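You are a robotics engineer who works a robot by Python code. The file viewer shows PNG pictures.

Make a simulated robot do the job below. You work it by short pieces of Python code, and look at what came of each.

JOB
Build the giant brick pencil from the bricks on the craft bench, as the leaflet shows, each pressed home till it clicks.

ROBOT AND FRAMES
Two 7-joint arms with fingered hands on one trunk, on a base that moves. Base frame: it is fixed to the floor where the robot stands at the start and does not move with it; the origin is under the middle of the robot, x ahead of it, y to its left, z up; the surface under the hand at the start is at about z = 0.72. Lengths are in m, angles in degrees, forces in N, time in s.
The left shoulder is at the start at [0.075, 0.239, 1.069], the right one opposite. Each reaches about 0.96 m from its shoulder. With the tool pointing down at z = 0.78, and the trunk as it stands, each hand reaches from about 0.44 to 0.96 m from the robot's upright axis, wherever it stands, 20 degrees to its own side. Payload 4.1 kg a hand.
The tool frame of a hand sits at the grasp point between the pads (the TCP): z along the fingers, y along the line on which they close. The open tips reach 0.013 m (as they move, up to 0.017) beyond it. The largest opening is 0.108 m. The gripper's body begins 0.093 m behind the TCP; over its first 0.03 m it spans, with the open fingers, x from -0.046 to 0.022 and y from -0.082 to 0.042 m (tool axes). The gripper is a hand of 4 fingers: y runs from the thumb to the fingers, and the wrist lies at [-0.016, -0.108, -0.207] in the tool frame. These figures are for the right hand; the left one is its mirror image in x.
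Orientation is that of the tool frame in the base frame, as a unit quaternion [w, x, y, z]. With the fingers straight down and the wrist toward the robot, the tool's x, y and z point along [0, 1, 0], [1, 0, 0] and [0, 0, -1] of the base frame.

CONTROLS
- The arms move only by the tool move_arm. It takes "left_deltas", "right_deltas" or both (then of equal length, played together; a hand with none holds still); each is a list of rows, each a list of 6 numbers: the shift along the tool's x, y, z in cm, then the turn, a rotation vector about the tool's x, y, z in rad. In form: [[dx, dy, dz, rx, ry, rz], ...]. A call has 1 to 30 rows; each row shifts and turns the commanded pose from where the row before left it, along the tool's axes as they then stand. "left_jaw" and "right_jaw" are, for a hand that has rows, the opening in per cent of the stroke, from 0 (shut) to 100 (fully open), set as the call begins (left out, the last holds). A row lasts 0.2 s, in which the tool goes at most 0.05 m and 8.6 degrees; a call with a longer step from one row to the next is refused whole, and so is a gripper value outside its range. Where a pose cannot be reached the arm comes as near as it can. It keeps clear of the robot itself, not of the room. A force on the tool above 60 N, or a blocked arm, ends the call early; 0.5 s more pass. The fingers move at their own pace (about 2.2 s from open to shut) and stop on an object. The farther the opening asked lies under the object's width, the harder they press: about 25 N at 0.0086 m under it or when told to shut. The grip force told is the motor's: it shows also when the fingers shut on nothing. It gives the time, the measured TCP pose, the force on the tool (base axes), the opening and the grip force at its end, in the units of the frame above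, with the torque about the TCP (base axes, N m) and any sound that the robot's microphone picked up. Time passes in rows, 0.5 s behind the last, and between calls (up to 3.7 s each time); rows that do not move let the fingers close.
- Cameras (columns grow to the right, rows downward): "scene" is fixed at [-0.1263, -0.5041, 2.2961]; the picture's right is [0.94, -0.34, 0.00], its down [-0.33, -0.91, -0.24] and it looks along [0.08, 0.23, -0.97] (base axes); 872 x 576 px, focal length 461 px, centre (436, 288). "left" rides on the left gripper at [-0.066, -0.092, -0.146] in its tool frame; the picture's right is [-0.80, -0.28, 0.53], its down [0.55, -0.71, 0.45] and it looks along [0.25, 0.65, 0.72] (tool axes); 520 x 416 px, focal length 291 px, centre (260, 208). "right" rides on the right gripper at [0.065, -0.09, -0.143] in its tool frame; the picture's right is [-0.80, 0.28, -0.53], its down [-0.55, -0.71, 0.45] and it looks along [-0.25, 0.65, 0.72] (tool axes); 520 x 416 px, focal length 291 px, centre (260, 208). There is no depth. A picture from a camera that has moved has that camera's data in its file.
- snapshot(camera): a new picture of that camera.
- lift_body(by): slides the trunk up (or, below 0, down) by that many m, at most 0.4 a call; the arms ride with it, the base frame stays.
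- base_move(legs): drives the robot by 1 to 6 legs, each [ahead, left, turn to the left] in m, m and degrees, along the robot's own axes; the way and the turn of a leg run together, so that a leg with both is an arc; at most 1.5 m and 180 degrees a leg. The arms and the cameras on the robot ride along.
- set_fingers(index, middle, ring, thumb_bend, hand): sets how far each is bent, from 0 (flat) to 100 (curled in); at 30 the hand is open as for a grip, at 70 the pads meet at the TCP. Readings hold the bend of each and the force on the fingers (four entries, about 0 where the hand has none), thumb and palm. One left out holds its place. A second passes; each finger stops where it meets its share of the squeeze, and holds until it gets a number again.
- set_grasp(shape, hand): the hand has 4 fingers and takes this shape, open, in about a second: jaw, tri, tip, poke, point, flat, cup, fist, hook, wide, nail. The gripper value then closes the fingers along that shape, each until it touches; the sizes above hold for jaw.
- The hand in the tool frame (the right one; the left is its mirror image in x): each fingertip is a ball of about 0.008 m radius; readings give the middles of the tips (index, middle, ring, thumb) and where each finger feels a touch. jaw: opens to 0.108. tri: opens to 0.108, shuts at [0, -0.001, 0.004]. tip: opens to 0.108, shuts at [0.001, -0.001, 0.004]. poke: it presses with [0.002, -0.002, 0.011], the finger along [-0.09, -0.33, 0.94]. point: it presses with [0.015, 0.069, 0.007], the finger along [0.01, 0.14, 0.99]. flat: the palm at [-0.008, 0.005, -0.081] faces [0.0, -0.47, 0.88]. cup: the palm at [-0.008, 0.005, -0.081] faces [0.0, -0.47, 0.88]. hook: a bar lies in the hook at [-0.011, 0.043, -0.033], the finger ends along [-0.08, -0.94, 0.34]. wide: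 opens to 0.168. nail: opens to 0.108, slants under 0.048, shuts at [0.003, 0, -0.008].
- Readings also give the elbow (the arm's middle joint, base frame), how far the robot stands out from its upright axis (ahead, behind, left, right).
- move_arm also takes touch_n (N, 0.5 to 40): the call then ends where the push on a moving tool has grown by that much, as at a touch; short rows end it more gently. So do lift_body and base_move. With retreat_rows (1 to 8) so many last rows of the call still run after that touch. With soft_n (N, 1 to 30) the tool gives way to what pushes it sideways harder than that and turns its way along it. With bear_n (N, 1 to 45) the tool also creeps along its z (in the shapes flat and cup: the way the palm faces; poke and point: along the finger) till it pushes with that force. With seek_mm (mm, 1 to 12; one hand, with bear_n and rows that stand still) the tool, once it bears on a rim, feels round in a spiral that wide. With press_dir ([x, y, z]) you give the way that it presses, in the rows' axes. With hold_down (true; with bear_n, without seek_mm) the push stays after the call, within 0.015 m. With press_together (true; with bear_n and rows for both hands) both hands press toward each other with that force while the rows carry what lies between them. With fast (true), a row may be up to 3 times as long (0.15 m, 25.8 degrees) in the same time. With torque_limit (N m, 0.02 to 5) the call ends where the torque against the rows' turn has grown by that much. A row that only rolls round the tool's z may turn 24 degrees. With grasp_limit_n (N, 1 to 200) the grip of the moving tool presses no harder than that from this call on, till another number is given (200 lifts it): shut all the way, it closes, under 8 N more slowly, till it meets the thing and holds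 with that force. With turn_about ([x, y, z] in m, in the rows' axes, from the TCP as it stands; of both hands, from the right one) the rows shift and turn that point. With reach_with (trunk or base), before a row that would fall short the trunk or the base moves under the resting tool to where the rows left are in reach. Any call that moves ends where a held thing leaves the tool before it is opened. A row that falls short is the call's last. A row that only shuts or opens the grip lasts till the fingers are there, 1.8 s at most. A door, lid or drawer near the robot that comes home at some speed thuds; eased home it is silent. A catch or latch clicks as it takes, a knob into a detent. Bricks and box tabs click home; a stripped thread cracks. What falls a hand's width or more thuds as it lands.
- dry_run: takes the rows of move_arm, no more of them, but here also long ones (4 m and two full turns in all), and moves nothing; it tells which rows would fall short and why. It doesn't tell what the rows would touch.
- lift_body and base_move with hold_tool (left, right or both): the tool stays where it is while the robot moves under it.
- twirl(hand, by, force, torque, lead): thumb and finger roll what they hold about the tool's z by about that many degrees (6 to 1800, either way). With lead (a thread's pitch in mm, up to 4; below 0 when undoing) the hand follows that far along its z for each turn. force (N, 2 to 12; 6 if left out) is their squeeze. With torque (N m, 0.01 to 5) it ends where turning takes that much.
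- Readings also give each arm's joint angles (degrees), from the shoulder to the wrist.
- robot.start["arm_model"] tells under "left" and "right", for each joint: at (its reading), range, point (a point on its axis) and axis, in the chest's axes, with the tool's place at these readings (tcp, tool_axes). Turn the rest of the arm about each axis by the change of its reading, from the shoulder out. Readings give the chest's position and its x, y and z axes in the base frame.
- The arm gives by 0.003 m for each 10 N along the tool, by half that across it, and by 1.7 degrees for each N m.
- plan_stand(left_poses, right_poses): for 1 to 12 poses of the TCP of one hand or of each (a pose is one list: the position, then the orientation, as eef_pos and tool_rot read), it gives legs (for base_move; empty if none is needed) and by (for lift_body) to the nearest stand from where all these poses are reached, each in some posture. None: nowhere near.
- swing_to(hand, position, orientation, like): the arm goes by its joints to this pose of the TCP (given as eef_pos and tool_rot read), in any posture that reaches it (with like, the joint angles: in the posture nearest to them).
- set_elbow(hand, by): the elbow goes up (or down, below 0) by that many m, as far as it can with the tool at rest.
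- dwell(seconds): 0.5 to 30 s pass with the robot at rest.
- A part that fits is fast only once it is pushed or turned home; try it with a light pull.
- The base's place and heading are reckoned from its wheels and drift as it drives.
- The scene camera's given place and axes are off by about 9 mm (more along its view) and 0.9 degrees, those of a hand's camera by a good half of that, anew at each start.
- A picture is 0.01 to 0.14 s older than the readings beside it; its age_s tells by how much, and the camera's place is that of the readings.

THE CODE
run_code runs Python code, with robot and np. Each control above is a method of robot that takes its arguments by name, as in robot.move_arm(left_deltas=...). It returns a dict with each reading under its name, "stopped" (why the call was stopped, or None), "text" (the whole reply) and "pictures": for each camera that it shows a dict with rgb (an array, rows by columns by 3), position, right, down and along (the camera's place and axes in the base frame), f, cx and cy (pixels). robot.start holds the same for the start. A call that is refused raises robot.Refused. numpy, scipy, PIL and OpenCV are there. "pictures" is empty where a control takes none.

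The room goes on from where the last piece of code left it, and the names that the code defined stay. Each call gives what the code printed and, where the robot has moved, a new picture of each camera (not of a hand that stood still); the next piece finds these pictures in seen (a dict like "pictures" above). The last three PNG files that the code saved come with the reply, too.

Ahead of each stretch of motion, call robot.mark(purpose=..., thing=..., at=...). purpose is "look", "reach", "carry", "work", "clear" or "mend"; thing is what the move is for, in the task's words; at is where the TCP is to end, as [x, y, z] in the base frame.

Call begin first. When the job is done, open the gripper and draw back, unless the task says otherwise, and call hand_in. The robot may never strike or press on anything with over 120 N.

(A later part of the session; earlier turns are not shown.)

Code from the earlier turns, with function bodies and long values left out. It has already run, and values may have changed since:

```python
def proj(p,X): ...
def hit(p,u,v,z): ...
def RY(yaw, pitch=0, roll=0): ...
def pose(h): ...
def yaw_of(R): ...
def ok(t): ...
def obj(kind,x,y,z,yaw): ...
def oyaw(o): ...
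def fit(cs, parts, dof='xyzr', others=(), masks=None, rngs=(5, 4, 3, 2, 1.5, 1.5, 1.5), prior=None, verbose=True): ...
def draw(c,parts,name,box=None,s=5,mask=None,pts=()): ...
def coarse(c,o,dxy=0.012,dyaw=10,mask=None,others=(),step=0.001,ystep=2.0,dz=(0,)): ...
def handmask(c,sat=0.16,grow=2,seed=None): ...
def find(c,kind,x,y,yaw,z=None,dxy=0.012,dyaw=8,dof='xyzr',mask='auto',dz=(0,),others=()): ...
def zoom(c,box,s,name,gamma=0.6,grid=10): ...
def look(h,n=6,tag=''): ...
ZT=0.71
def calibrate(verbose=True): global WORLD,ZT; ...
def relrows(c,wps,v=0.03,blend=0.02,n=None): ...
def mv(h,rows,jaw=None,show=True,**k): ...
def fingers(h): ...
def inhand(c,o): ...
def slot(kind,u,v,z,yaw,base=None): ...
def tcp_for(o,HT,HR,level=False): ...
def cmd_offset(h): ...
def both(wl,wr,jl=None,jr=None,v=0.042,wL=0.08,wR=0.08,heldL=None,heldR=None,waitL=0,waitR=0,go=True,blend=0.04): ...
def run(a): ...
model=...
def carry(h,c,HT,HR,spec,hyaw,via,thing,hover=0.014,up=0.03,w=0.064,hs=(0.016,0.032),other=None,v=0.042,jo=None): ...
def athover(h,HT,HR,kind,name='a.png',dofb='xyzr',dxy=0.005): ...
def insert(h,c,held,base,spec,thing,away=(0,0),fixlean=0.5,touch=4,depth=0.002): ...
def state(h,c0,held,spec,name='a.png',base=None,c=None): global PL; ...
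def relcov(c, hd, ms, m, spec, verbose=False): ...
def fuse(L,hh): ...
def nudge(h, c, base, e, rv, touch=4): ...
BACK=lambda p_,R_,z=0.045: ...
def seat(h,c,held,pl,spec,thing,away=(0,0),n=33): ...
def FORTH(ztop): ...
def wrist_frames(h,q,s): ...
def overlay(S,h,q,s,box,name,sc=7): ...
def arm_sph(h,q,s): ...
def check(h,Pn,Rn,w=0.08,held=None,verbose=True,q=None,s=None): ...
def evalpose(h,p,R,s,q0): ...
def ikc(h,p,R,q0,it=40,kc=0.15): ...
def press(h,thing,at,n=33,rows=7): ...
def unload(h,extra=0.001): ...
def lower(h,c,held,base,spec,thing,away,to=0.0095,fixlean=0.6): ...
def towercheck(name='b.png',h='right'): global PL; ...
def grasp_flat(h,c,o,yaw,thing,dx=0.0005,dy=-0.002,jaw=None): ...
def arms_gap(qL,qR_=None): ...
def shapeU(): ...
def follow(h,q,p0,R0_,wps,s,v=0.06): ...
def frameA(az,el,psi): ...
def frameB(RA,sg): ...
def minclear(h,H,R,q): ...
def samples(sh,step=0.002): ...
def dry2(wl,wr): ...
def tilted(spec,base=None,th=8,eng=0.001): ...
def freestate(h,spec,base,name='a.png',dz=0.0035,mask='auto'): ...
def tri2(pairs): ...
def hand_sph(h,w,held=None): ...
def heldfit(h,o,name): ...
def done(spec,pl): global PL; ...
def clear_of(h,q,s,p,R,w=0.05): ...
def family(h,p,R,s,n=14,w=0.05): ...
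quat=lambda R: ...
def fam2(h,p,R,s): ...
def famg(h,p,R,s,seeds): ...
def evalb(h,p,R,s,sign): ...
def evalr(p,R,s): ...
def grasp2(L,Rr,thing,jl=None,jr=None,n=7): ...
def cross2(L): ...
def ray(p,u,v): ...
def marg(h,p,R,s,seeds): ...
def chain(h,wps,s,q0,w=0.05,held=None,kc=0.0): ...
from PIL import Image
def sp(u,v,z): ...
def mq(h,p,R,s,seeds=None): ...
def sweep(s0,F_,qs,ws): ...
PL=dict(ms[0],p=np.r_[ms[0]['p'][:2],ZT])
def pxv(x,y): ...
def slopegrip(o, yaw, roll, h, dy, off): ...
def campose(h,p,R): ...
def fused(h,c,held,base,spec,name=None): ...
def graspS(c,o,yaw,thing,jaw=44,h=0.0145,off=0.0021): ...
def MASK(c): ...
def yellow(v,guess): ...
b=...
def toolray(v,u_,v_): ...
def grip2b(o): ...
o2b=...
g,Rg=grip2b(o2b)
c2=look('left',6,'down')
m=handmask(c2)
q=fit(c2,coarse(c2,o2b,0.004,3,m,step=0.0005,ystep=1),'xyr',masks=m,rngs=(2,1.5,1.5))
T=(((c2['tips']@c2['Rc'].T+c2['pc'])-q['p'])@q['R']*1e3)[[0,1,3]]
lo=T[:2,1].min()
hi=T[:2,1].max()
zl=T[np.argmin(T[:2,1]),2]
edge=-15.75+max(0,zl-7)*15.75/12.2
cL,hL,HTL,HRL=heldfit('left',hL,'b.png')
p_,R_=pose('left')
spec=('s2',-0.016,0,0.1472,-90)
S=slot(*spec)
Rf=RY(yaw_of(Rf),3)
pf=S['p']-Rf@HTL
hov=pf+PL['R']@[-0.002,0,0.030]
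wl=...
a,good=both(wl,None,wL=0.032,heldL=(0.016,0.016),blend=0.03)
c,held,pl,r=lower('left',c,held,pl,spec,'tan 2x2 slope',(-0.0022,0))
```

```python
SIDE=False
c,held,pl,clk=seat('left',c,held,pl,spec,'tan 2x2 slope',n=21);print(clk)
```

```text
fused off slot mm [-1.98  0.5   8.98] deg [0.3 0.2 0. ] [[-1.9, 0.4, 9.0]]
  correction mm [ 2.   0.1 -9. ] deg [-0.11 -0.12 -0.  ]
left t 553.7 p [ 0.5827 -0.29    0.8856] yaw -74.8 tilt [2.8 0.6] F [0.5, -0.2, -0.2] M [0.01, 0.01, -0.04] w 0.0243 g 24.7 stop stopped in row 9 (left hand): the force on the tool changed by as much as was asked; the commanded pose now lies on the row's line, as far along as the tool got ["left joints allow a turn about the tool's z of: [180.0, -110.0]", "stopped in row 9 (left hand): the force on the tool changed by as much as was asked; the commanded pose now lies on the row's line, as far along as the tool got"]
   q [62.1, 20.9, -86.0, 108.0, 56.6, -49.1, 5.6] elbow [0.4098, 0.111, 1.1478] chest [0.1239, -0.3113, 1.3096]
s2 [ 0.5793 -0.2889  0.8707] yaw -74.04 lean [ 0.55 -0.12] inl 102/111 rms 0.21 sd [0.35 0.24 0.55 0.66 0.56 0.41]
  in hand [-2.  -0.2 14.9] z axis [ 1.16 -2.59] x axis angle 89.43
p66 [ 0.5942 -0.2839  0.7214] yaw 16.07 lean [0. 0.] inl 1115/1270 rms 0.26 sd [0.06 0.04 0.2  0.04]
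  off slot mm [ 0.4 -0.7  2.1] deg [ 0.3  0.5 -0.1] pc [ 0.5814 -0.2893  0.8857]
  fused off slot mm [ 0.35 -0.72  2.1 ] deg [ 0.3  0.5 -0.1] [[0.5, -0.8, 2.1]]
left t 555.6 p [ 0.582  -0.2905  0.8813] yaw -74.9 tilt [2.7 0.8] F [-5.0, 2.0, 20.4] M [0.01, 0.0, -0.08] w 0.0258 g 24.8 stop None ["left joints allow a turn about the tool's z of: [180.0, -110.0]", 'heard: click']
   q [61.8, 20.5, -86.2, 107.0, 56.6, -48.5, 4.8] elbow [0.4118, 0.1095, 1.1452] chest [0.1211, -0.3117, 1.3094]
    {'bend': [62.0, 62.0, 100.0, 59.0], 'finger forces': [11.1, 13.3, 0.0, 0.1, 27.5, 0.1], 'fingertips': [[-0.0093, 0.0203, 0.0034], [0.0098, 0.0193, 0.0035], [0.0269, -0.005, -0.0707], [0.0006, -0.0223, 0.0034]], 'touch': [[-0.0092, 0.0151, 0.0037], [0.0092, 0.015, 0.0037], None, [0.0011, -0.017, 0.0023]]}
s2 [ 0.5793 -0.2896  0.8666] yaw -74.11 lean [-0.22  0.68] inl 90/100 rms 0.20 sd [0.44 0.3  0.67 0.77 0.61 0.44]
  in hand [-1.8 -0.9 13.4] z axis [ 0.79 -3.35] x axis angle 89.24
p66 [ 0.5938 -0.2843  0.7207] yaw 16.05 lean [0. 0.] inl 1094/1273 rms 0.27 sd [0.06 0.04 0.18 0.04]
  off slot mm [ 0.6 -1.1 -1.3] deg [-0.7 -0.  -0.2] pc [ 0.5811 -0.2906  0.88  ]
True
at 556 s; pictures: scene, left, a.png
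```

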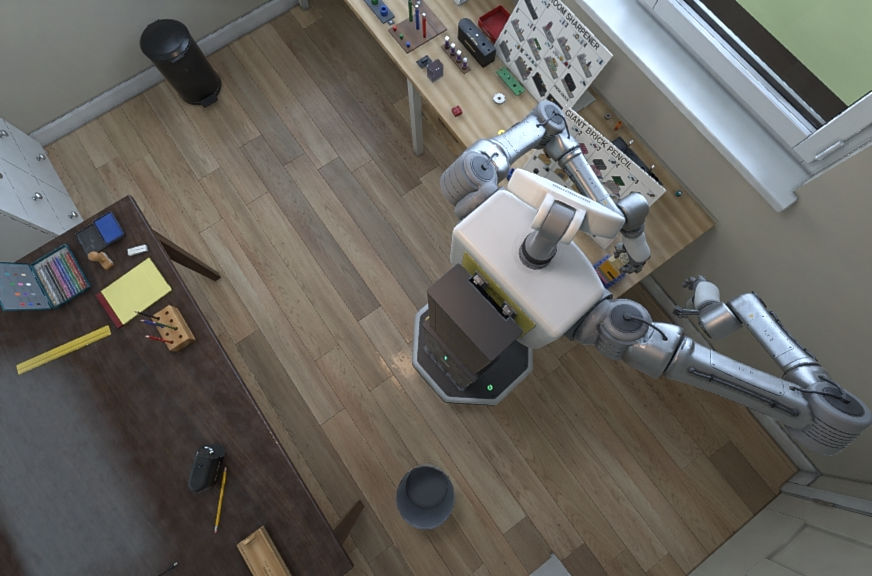

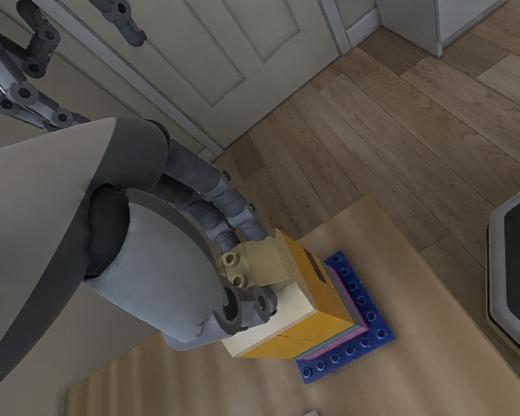

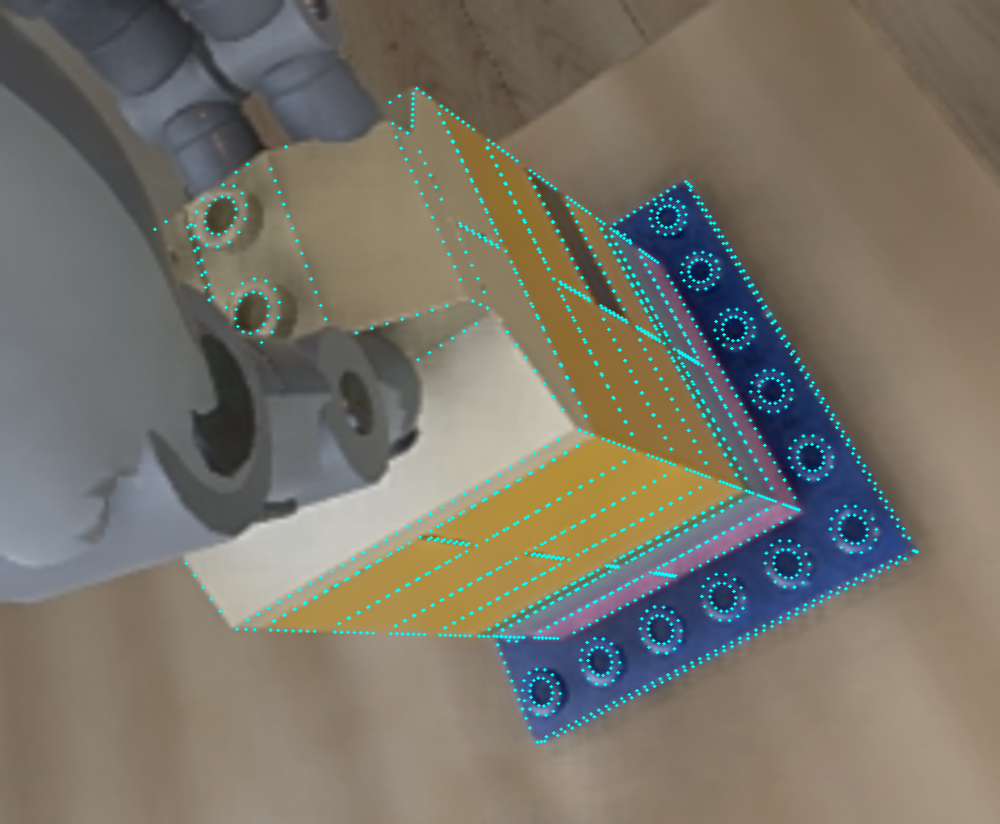

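```python
done(spec,pl);robot.mark(purpose='clear',thing='tan 2x2 slope',at=list(pose('left')[0]+[0,0,0.05]))
off=cmd_offset('left');print(off);R_=pose('left')[1];d=np.array([-0.0008,0.0003,-off[2]+0.001])
r=mv('left',[list(R_.T@(d*f)*100)+[0,0,0] for f in (0.5,0.3,0.2)])
p_,R_=pose('left');orn=obj('rnd',*WORLD['rnd'][:2],ZT,WORLD['rnd'][2]);g=orn['p']+[0,0,0.019];Rg=RY(-79.5)
wl=[(p_+[0,0,0.065],R_),((0.54,-0.16,0.935),RY(-75)),((0.46,0.04,0.90),RY(-77)),(g+[0.012,-0.035,0.11],Rg),(g+[0,0,0.055],Rg)]
a,good=both(wl,None,jl=43,wL=0.047,waitL=2,blend=0.03)
if good:
    robot.mark(purpose='reach',thing='black round 2x2 brick',at=list(g));r=run(a);fingers('left')
    cL=look('left',10,'rnd');orn=find(cL,'rnd',*WORLD['rnd'],dof='xyr',mask=None);q=fit(cL,orn,'xyzr',rngs=(2,1.5,1.5));draw(cL,[orn],'a.png',s=9)
    cr,ms=towercheck('b.png')
```

```text
[ 0.00071616  0.00113367 -0.00933857]
left t 556.7 p [ 0.5819 -0.2901  0.8822] yaw -74.9 tilt [2.7 0.8] F [0.5, -0.4, -0.1] M [-0.06, -0.01, 0.0] w 0.025 g 25.1 stop None ["left joints allow a turn about the tool's z of: [180.0, -110.0]"]
   q [61.7, 21.0, -86.1, 107.9, 56.3, -48.7, 5.1] elbow [0.4096, 0.1132, 1.1466] chest [0.1243, -0.3117, 1.3093]
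left rows 18 margin (17, 8) q [ 34.  72. -64.  90. 119. -57. -98.] {'hand-tower': (-0.007, 0, 0), 'hand-spools': (0.054, 17, 13), 'hand-blue': (0.03, 16, 5)}
rows 20 dry: every row is in reach
left t 563.0 p [0.3824 0.253  0.7932] yaw -79.2 tilt [-0.1 -0. ] F [0.6, -0.3, -0.6] M [0.04, 0.0, 0.0] w 0.0469 g 0.1 stop None ["left joints allow a turn about the tool's z of: [180.0, -50.0]"]
   q [40.9, 73.9, -75.3, 91.7, 124.8, -51.9, -100.6] elbow [0.1294, 0.3164, 1.2387] chest [0.1228, -0.3102, 1.3069]
    {'bend': [53.0, 52.0, 95.0, 52.0], 'finger forces': [0.1, 0.0, 0.1, 0.0, 0.1, 0.0], 'fingertips': [[-0.0108, 0.0311, 0.0041], [0.0103, 0.0303, 0.005], [0.0272, -0.0068, -0.0602], [0.0027, -0.0315, 0.0024]], 'touch': [[-0.0093, 0.016, 0.0042], [0.0098, 0.0135, 0.0036], None, [0.0005, -0.017, 0.0026]]}
rnd [0.387  0.254  0.7208] yaw 10.72 lean [0. 0.] inl 112/135 rms 0.26 sd [0.08 0.08 0.47]
rnd [0.3872 0.2538 0.7203] yaw 10.66 lean [0. 0.] inl 116/136 rms 0.26 sd [0.42 0.36 0.92 0.47]
p66 [ 0.5937 -0.2834  0.7223] yaw 15.82 lean [0. 0.] inl 1484/1699 rms 0.30 sd [0.03 0.09 0.15 0.05]
at 563 s; pictures: scene, left, a.png, b.png
```

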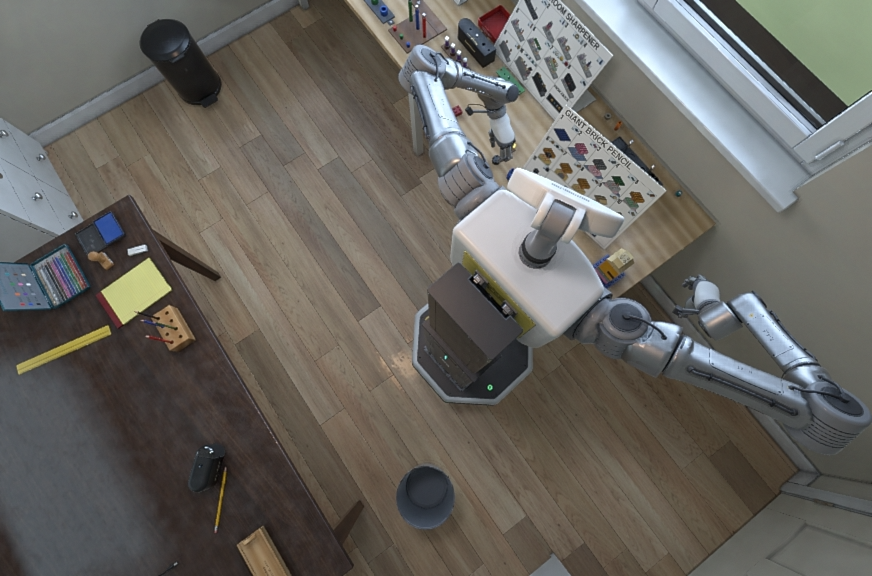

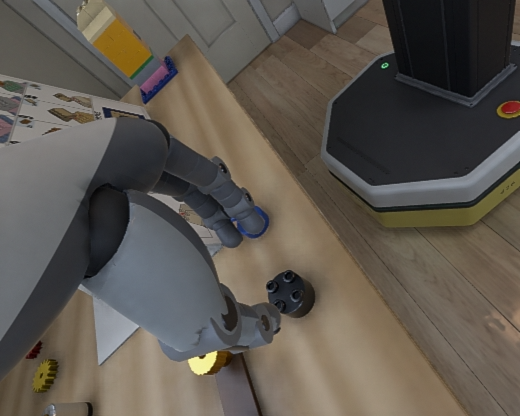

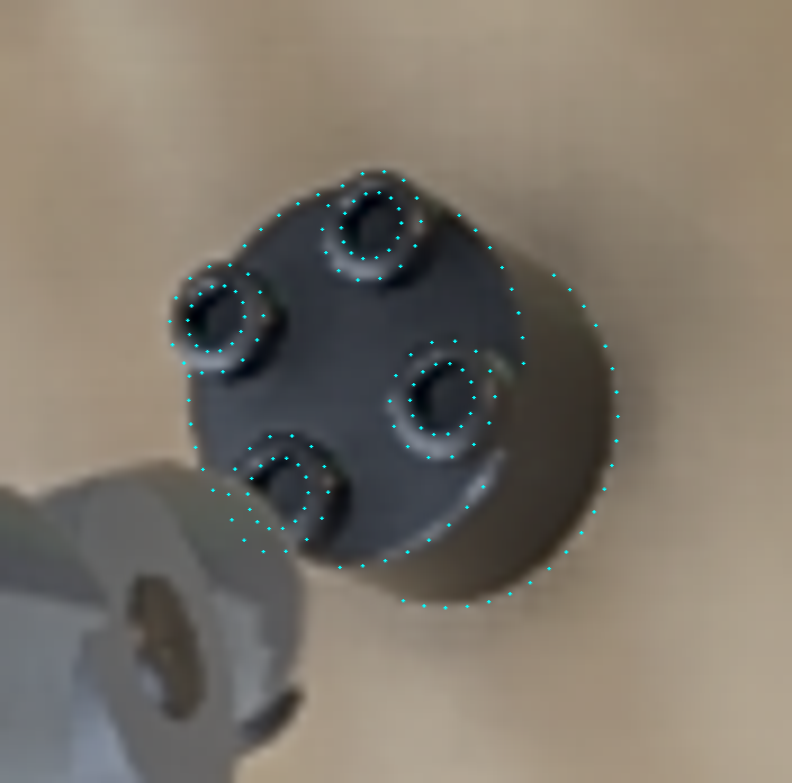

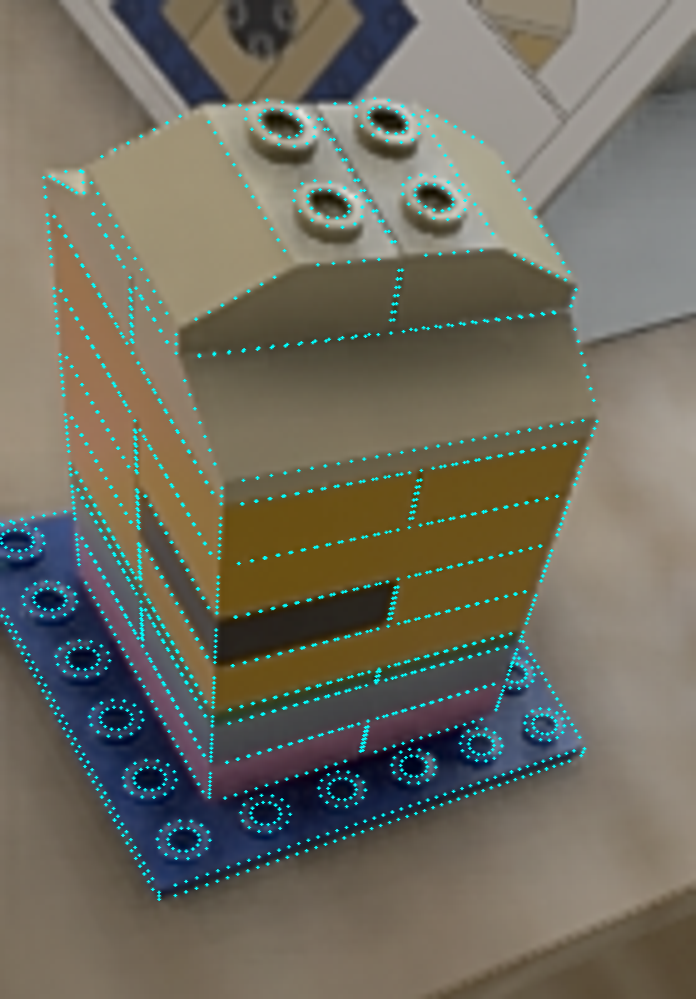

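```python
COLORMASK=False
Rg=RY(oyaw(orn)-90);g=orn['p']+[0,0,0.0175];robot.mark(purpose='reach',thing='black round 2x2 brick',at=list(g))
r=mv('left',relrows(cL,[(g+[0,0,0.03],Rg),(g,Rg)],v=0.016,blend=0.012));fingers('left')
c2=look('left',6,'down');q=fit(c2,coarse(c2,orn,0.004,3,None,step=0.0005,ystep=1),'xyr',rngs=(2,1.5,1.5));t,_=inhand(c2,q)
if not r['stopped'] and max(r['left_finger forces'])<1 and abs(t[0])<0.0022:
    r=mv('left',[[0]*6],jaw=0);fingers('left');c2=look('left',10,'held');zoom(c2,(190,195,320,335),7,'b.png',gamma=0.5,grid=10)
    m=MASK(c2);q=fit(c2,coarse(c2,q,0.003,6,m,step=0.0005,ystep=1),'xyzr',masks=m,rngs=(2,2,1.5,1.5));inhand(c2,q);draw(c2,[q],'a.png',mask=m,s=9)
```

```text
left t 564.8 p [0.3865 0.254  0.7391] yaw -79.2 tilt [-0.1 -0.4] F [0.0, 0.1, 0.2] M [0.03, 0.0, -0.01] w 0.0469 g 0.2 stop None ["left joints allow a turn about the tool's z of: [180.0, -100.0]"]
   q [38.2, 66.1, -75.0, 81.0, 124.3, -52.6, -105.5] elbow [0.151, 0.3041, 1.1947] chest [0.1218, -0.3101, 1.3109]
    {'bend': [53.0, 52.0, 95.0, 52.0], 'finger forces': [0.1, 0.1, 0.0, 0.0, 0.1, 0.0], 'fingertips': [[-0.0108, 0.0311, 0.0041], [0.0103, 0.0303, 0.005], [0.0272, -0.0068, -0.0602], [0.0027, -0.0315, 0.0024]], 'touch': [[-0.0093, 0.016, 0.0042], [0.0098, 0.0135, 0.0036], None, [0.0005, -0.017, 0.0026]]}
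rnd [0.3852 0.2541 0.7208] yaw 10.82 lean [0. 0.] inl 110/133 rms 0.27 sd [0.07 0.07 0.39]
  in hand [-0.  -0.  17.4] z axis [-0.5   0.08] x axis angle 0.03
left t 566.1 p [0.3863 0.2542 0.7392] yaw -79.2 tilt [-0.1 -0.5] F [0.5, 0.1, 0.1] M [-0.01, -0.01, -0.02] w 0.022 g 17.8 stop None ["left joints allow a turn about the tool's z of: [180.0, -100.0]"]
   q [38.2, 66.1, -75.0, 81.0, 124.3, -52.6, -105.4] elbow [0.1506, 0.3028, 1.1946] chest [0.1218, -0.3101, 1.3109]
    {'bend': [62.0, 62.0, 96.0, 60.0], 'finger forces': [4.7, 5.3, 0.0, 0.0, 10.0, 0.0], 'fingertips': [[-0.0102, 0.0171, 0.004], [0.0092, 0.0181, 0.0048], [0.0273, -0.0068, -0.0611], [0.0018, -0.0226, 0.0028]], 'touch': [[-0.0073, 0.0135, 0.0043], [0.0066, 0.013, 0.0048], None, [0.0017, -0.0172, 0.0032]]}
rnd [0.3849 0.2561 0.719 ] yaw 12.75 lean [0. 0.] inl 95/106 rms 0.25 sd [0.39 0.38 0.69 0.42]
  in hand [ 0.1 -1.9 19.3] z axis [-0.54  0.04] x axis angle -1.89
at 566 s; pictures: scene, left, b.png, a.png
```

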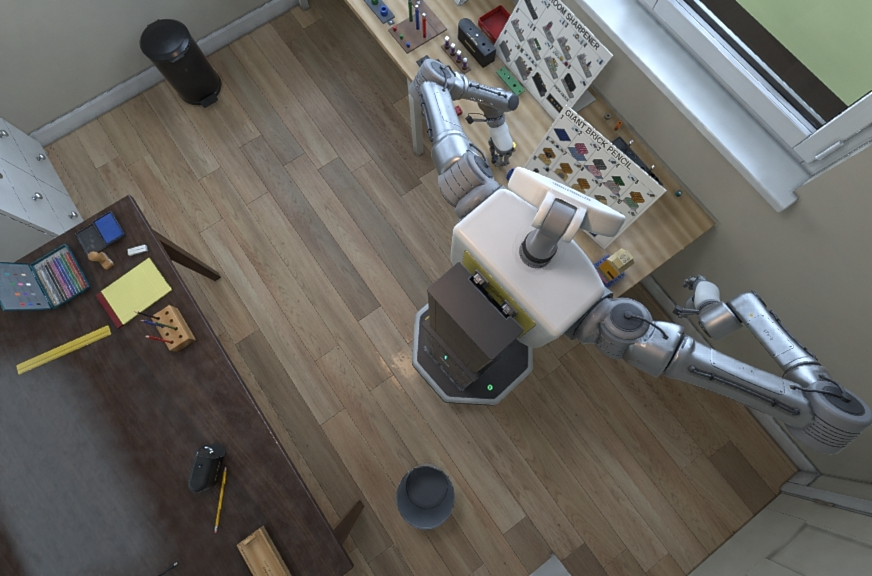

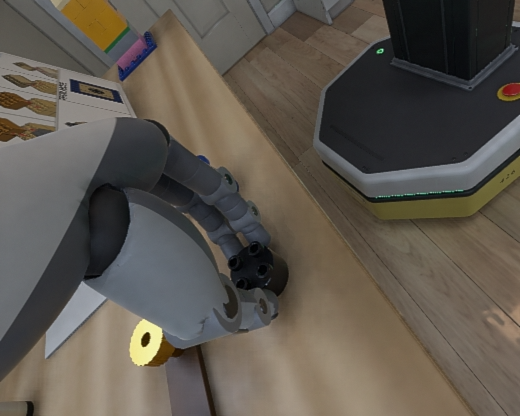

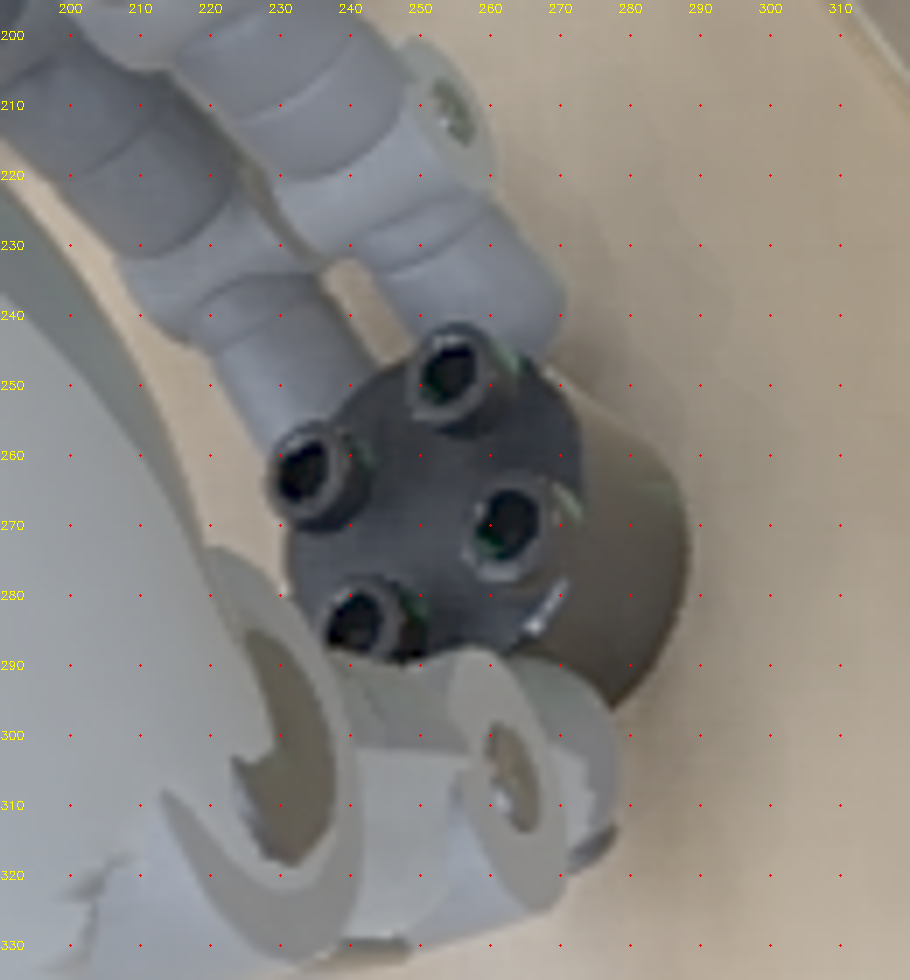

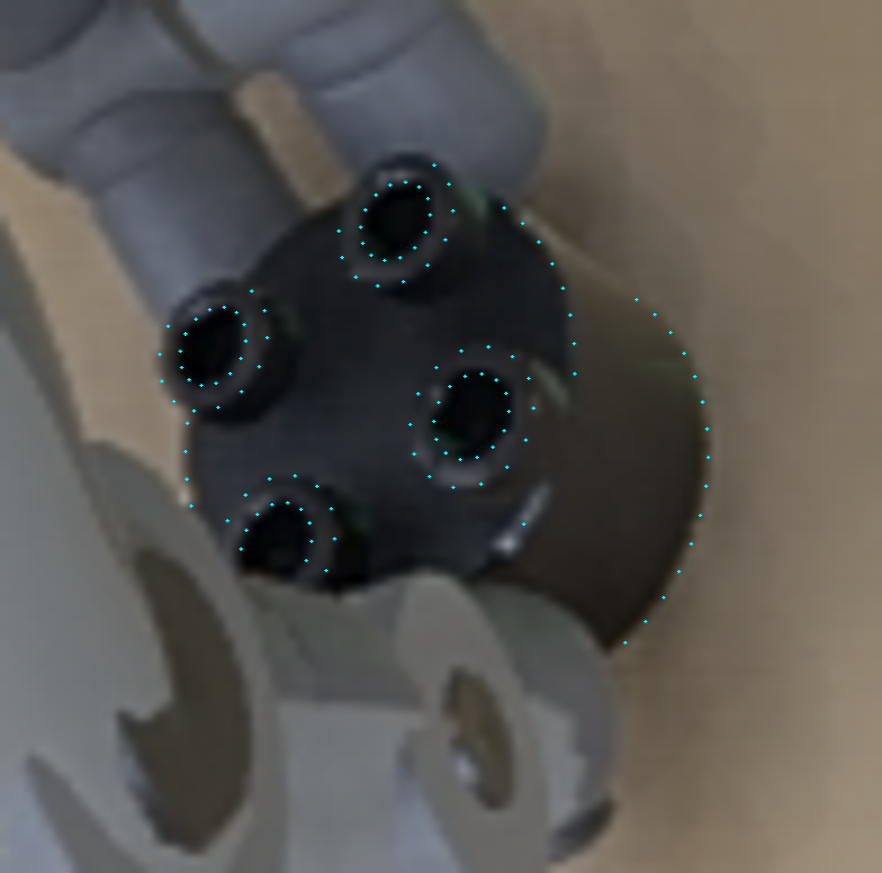

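```python
c2=look('left',10,'held');m=MASK(c2);q=fit(c2,coarse(c2,dict(q,p=np.r_[q['p'][:2],ZT]),0.003,4,m,step=0.0005,ystep=1),'xyr',masks=m,rngs=(2,2,1.5,1.5));HTL,HRL=inhand(c2,q);HT0=HTL.copy()
p_,R_=pose('left')
spec,pf,a,good=carry('left',None,HTL,HRL,('rnd',0,0,0.1664,0),-75,[(p_+[0,0,0.085],-79.2),((0.45,0.09,0.905),-77),((0.555,-0.17,0.96),None)],'black round 2x2 brick',hover=0.014,up=0.03,w=0.032,hs=(0.016,0.016))
print(spec,pf,good)
if good:
    robot.mark(purpose='carry',thing='black round 2x2 brick',at=list(pf));r=run(a);fingers('left')
    c,held,pl=athover('left',HTL,HRL,'rnd');SIDE=True;_=fused('left',c,held,pl,spec,'b.png')
```

```text
rnd [0.3839 0.2571 0.7208] yaw 12.85 lean [0. 0.] inl 88/107 rms 0.26 sd [0.07 0.08 0.4 ]
  in hand [-0.7 -3.1 17.4] z axis [-0.54  0.04] x axis angle -2.00
left rows 19 margin (17, 10) q [ 60.  22. -77. 108.  63. -53.  -3.] {'hand-tower': (0.008, 18, 23), 'hand-spools': (0.033, 0, 23), 'hand-blue': (0.026, 0, 7), 'hand-nut': (0.052, 0, 14)}
rows 19 dry: every row is in reach
('rnd', 0, 0, 0.1664, 0) [ 0.59512041 -0.28618463  0.90466453] True
left t 571.1 p [ 0.5935 -0.2863  0.9173] yaw -76.2 tilt [-0.   0.2] F [0.0, 0.0, 0.0] M [0.0, -0.01, 0.01] w 0.0199 g 17.4 stop None ["left joints allow a turn about the tool's z of: [180.0, -110.0]"]
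   q [65.8, 23.3, -84.7, 109.6, 62.6, -46.1, 2.9] elbow [0.4177, 0.1195, 1.1763] chest [0.1242, -0.3121, 1.3085]
    {'bend': [63.0, 63.0, 100.0, 60.0], 'finger forces': [10.5, 11.4, 0.0, 0.1, 17.7, 0.0], 'fingertips': [[-0.0086, 0.017, 0.0043], [0.0095, 0.0177, 0.005], [0.0268, -0.004, -0.0703], [0.0011, -0.0221, 0.0034]], 'touch': [[-0.0073, 0.0127, 0.0045], [0.0076, 0.0128, 0.0047], None, [0.0012, -0.0167, 0.0029]]}
rnd [ 0.5928 -0.2849  0.898 ] yaw 15.78 lean [-0.48 -0.8 ] inl 97/106 rms 0.22 sd [0.42 0.38 0.69 0.74 0.46 0.45]
  in hand [-0.2 -2.  18.9] z axis [-0.35  0.71] x axis angle -1.89
p66 [ 0.5949 -0.2833  0.7208] yaw 15.96 lean [0. 0.] inl 1190/1409 rms 0.29 sd [0.05 0.04 0.19 0.05]
  rel to base mm [ -2.4  -1.  177.1] yaw -0.18 pc [ 0.5934 -0.2868  0.9168]
  fused off slot mm [-3.38 -0.07 11.9 ] deg [ 0.6 -0.3 -0.4] [[-2.6, -1.2, 10.7], [-3.2, 3.3, 7.5]]
at 571 s; pictures: scene, left, a.png, b.png
```

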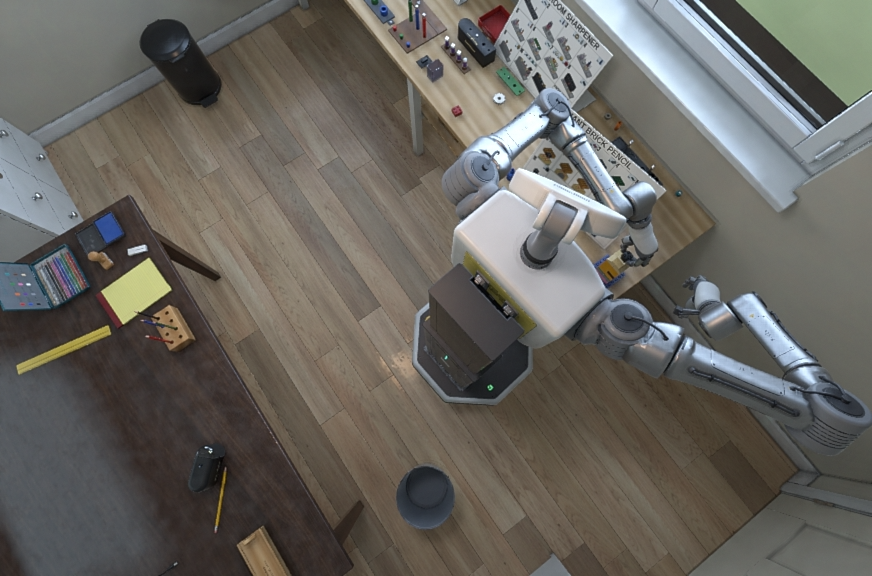

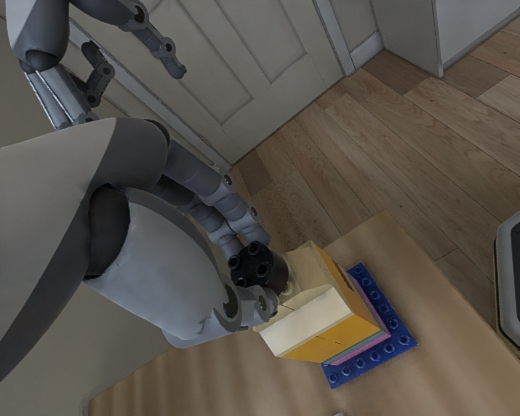

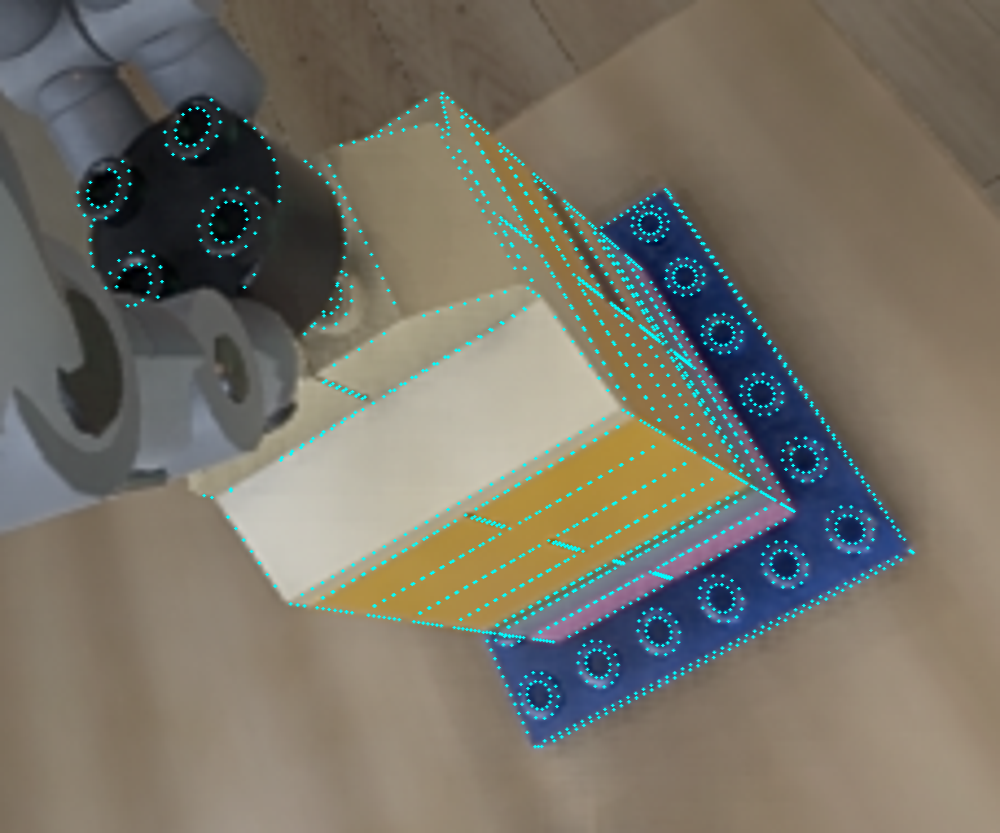

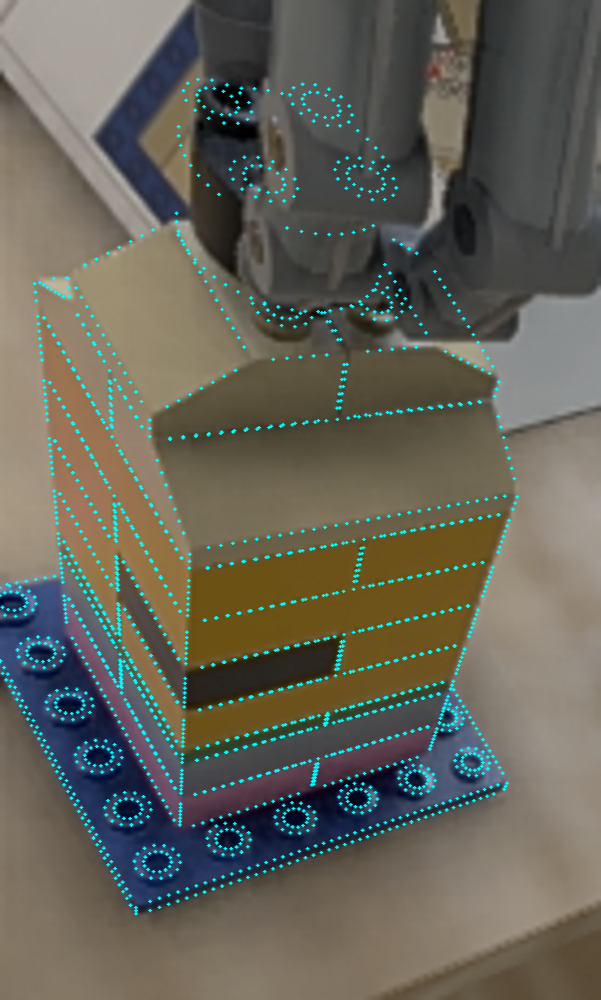

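```python
cr=look('right',12,'side');ms2=fit(cr,coarse(cr,model(pl),0.005,1,ystep=1),'xyzr',rngs=(2,1.5,1.5));b2=ms2[0]
ray=held['p']-c['position'];ray/=np.linalg.norm(ray)
def inside(hd):return dict(hd,p=b2['p']+b2['R']@(pl['R'].T@(hd['p']-pl['p'])),R=b2['R']@pl['R'].T@hd['R'])
ims=[]
for t in (-0.002,0,0.002):
    hd=inside(dict(held,p=held['p']+t*ray));uv=proj(cr,hd['p'])[0];b=(int(uv[0]-42),int(uv[1]-65),int(uv[0]+10),int(uv[1]+25)) if t==-0.002 else b
    draw(cr,[hd]+ms2,'t.png',box=b,s=9);ims.append(np.array(Image.open('t.png')));print(t,(pl['R'].T@(held['p']+t*ray-slot(*spec,pl)['p'])*1e3).round(1))
Image.fromarray((255*(np.hstack(ims)/255.)**0.7).astype(np.uint8)).save('a.png')
```

```text
p66 [ 0.5925 -0.2852  0.7218] yaw 15.90 lean [0. 0.] inl 1369/1616 rms 0.30 sd [0.03 0.11 0.18 0.05]
-0.002 [-3.1 -0.  12.4]
0 [-2.4 -1.  10.7]
0.002 [-1.7 -1.9  9.1]
at 571 s; pictures: t.png, a.png
```

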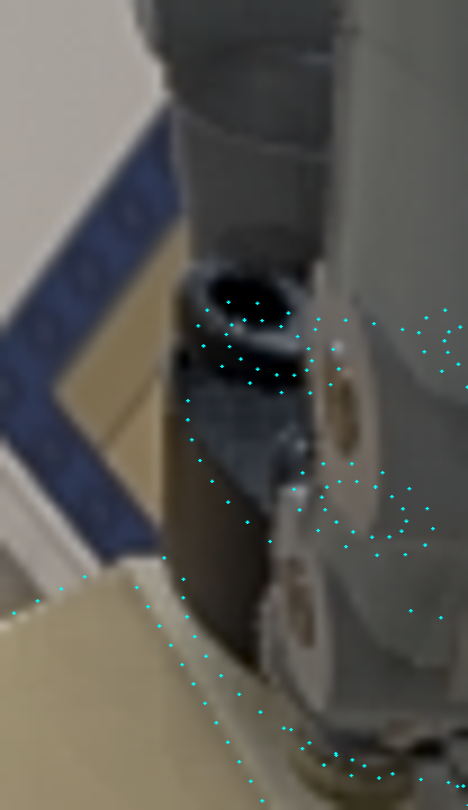

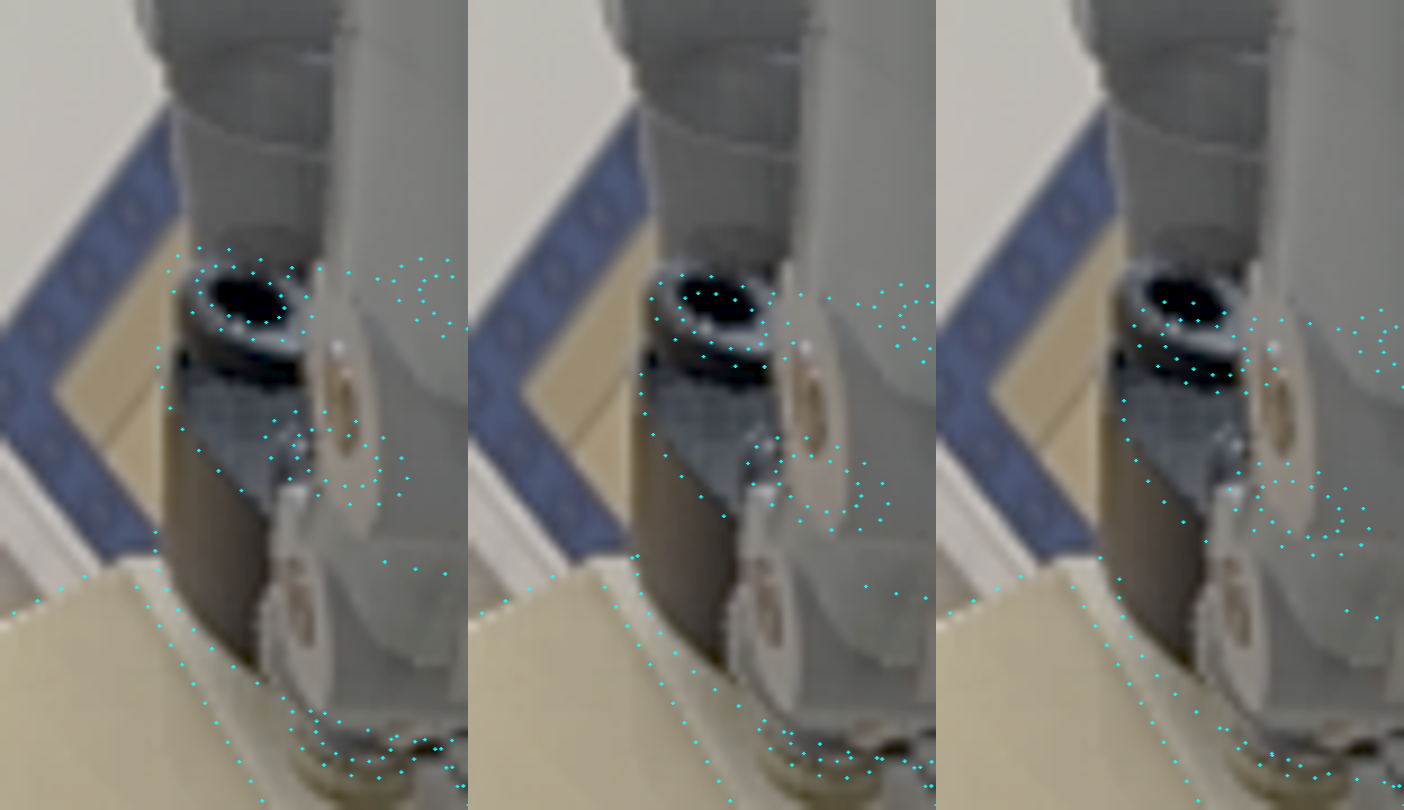

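```python
SIDE=False;held=dict(held,p=held['p']-0.0006*ray)
pf=insert('left',c,held,pl,spec,'black round 2x2 brick');fingers('left')
c,held,pl,e,rv=state('left',c,held,spec,base=pl)
def sidecheck(held,pl,c,ts=(-0.002,-0.0006,0.001)):
    cr=look('right',12,'side');ms2=fit(cr,coarse(cr,model(pl),0.005,1,ystep=1),'xyzr',rngs=(2,1.5,1.5));b2=ms2[0];ray=held['p']-c['position'];ray/=np.linalg.norm(ray);ims=[];b=None
    for t in ts:
        q=held['p']+t*ray;hd=dict(held,p=b2['p']+b2['R']@(pl['R'].T@(q-pl['p'])),R=b2['R']@pl['R'].T@held['R']);uv=proj(cr,hd['p'])[0];b=b or (int(uv[0]-42),int(uv[1]-65),int(uv[0]+10),int(uv[1]+25))
        draw(cr,[hd]+ms2,'/tmp/t.png',box=b,s=9);ims.append(np.array(Image.open('/tmp/t.png')));print(t,(pl['R'].T@(q-slot(*spec,pl)['p'])*1e3).round(1))
    Image.fromarray((255*(np.hstack(ims)/255.)**0.7).astype(np.uint8)).save('b.png')
sidecheck(held,pl,c)
```

```text
correction mm [  2.3   1.4 -11.2] deg [-0.4   0.24  0.18]
left t 573.4 p [ 0.5942 -0.2858  0.9075] yaw -76.2 tilt [-0.3 -0. ] F [-0.3, -0.5, 0.3] M [-0.03, -0.06, -0.01] w 0.019 g 22.3 stop stopped in row 9 (left hand): the force on the tool changed by as much as was asked; the commanded pose now lies on the row's line, as far along as the tool got ["left joints allow a turn about the tool's z of: [180.0, -110.0]", "stopped in row 9 (left hand): the force on the tool changed by as much as was asked; the commanded pose now lies on the row's line, as far along as the tool got"]
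   q [65.2, 23.0, -85.0, 108.2, 63.3, -45.1, 1.4] elbow [0.4192, 0.1233, 1.1701] chest [0.1242, -0.3122, 1.3085]
    {'bend': [63.0, 63.0, 100.0, 60.0], 'finger forces': [12.5, 13.3, 0.0, 0.0, 22.0, 0.0], 'fingertips': [[-0.0108, 0.0169, 0.0038], [0.0095, 0.0177, 0.005], [0.0268, -0.004, -0.0703], [0.0011, -0.0221, 0.0034]], 'touch': [[-0.0081, 0.0125, 0.0041], [0.0074, 0.0128, 0.0049], None, [0.0, -0.0172, 0.0028]]}
rnd [ 0.5944 -0.2848  0.8891] yaw 15.28 lean [0.33 0.35] inl 92/105 rms 0.20 sd [0.39 0.36 0.66 0.72 0.45 0.45]
  in hand [-0.6 -1.8 18.7] z axis [0.3  0.09] x axis angle -1.51
p66 [ 0.5934 -0.2838  0.7213] yaw 15.17 lean [0. 0.] inl 1164/1400 rms 0.27 sd [0.05 0.04 0.17 0.04]
  off slot mm [ 0.7 -1.2  1.5] deg [-0.3  0.4  0.1] pc [ 0.5954 -0.2863  0.9079]
p66 [ 0.5917 -0.2856  0.7219] yaw 15.18 lean [0. 0.] inl 1349/1600 rms 0.29 sd [0.03 0.12 0.2  0.05]
-0.002 [ 0.  -0.3  3.1]
-0.0006 [ 0.5 -0.9  1.9]
0.001 [ 1.  -1.7  0.6]
at 573 s; pictures: scene, left, a.png, t.png, b.png
```

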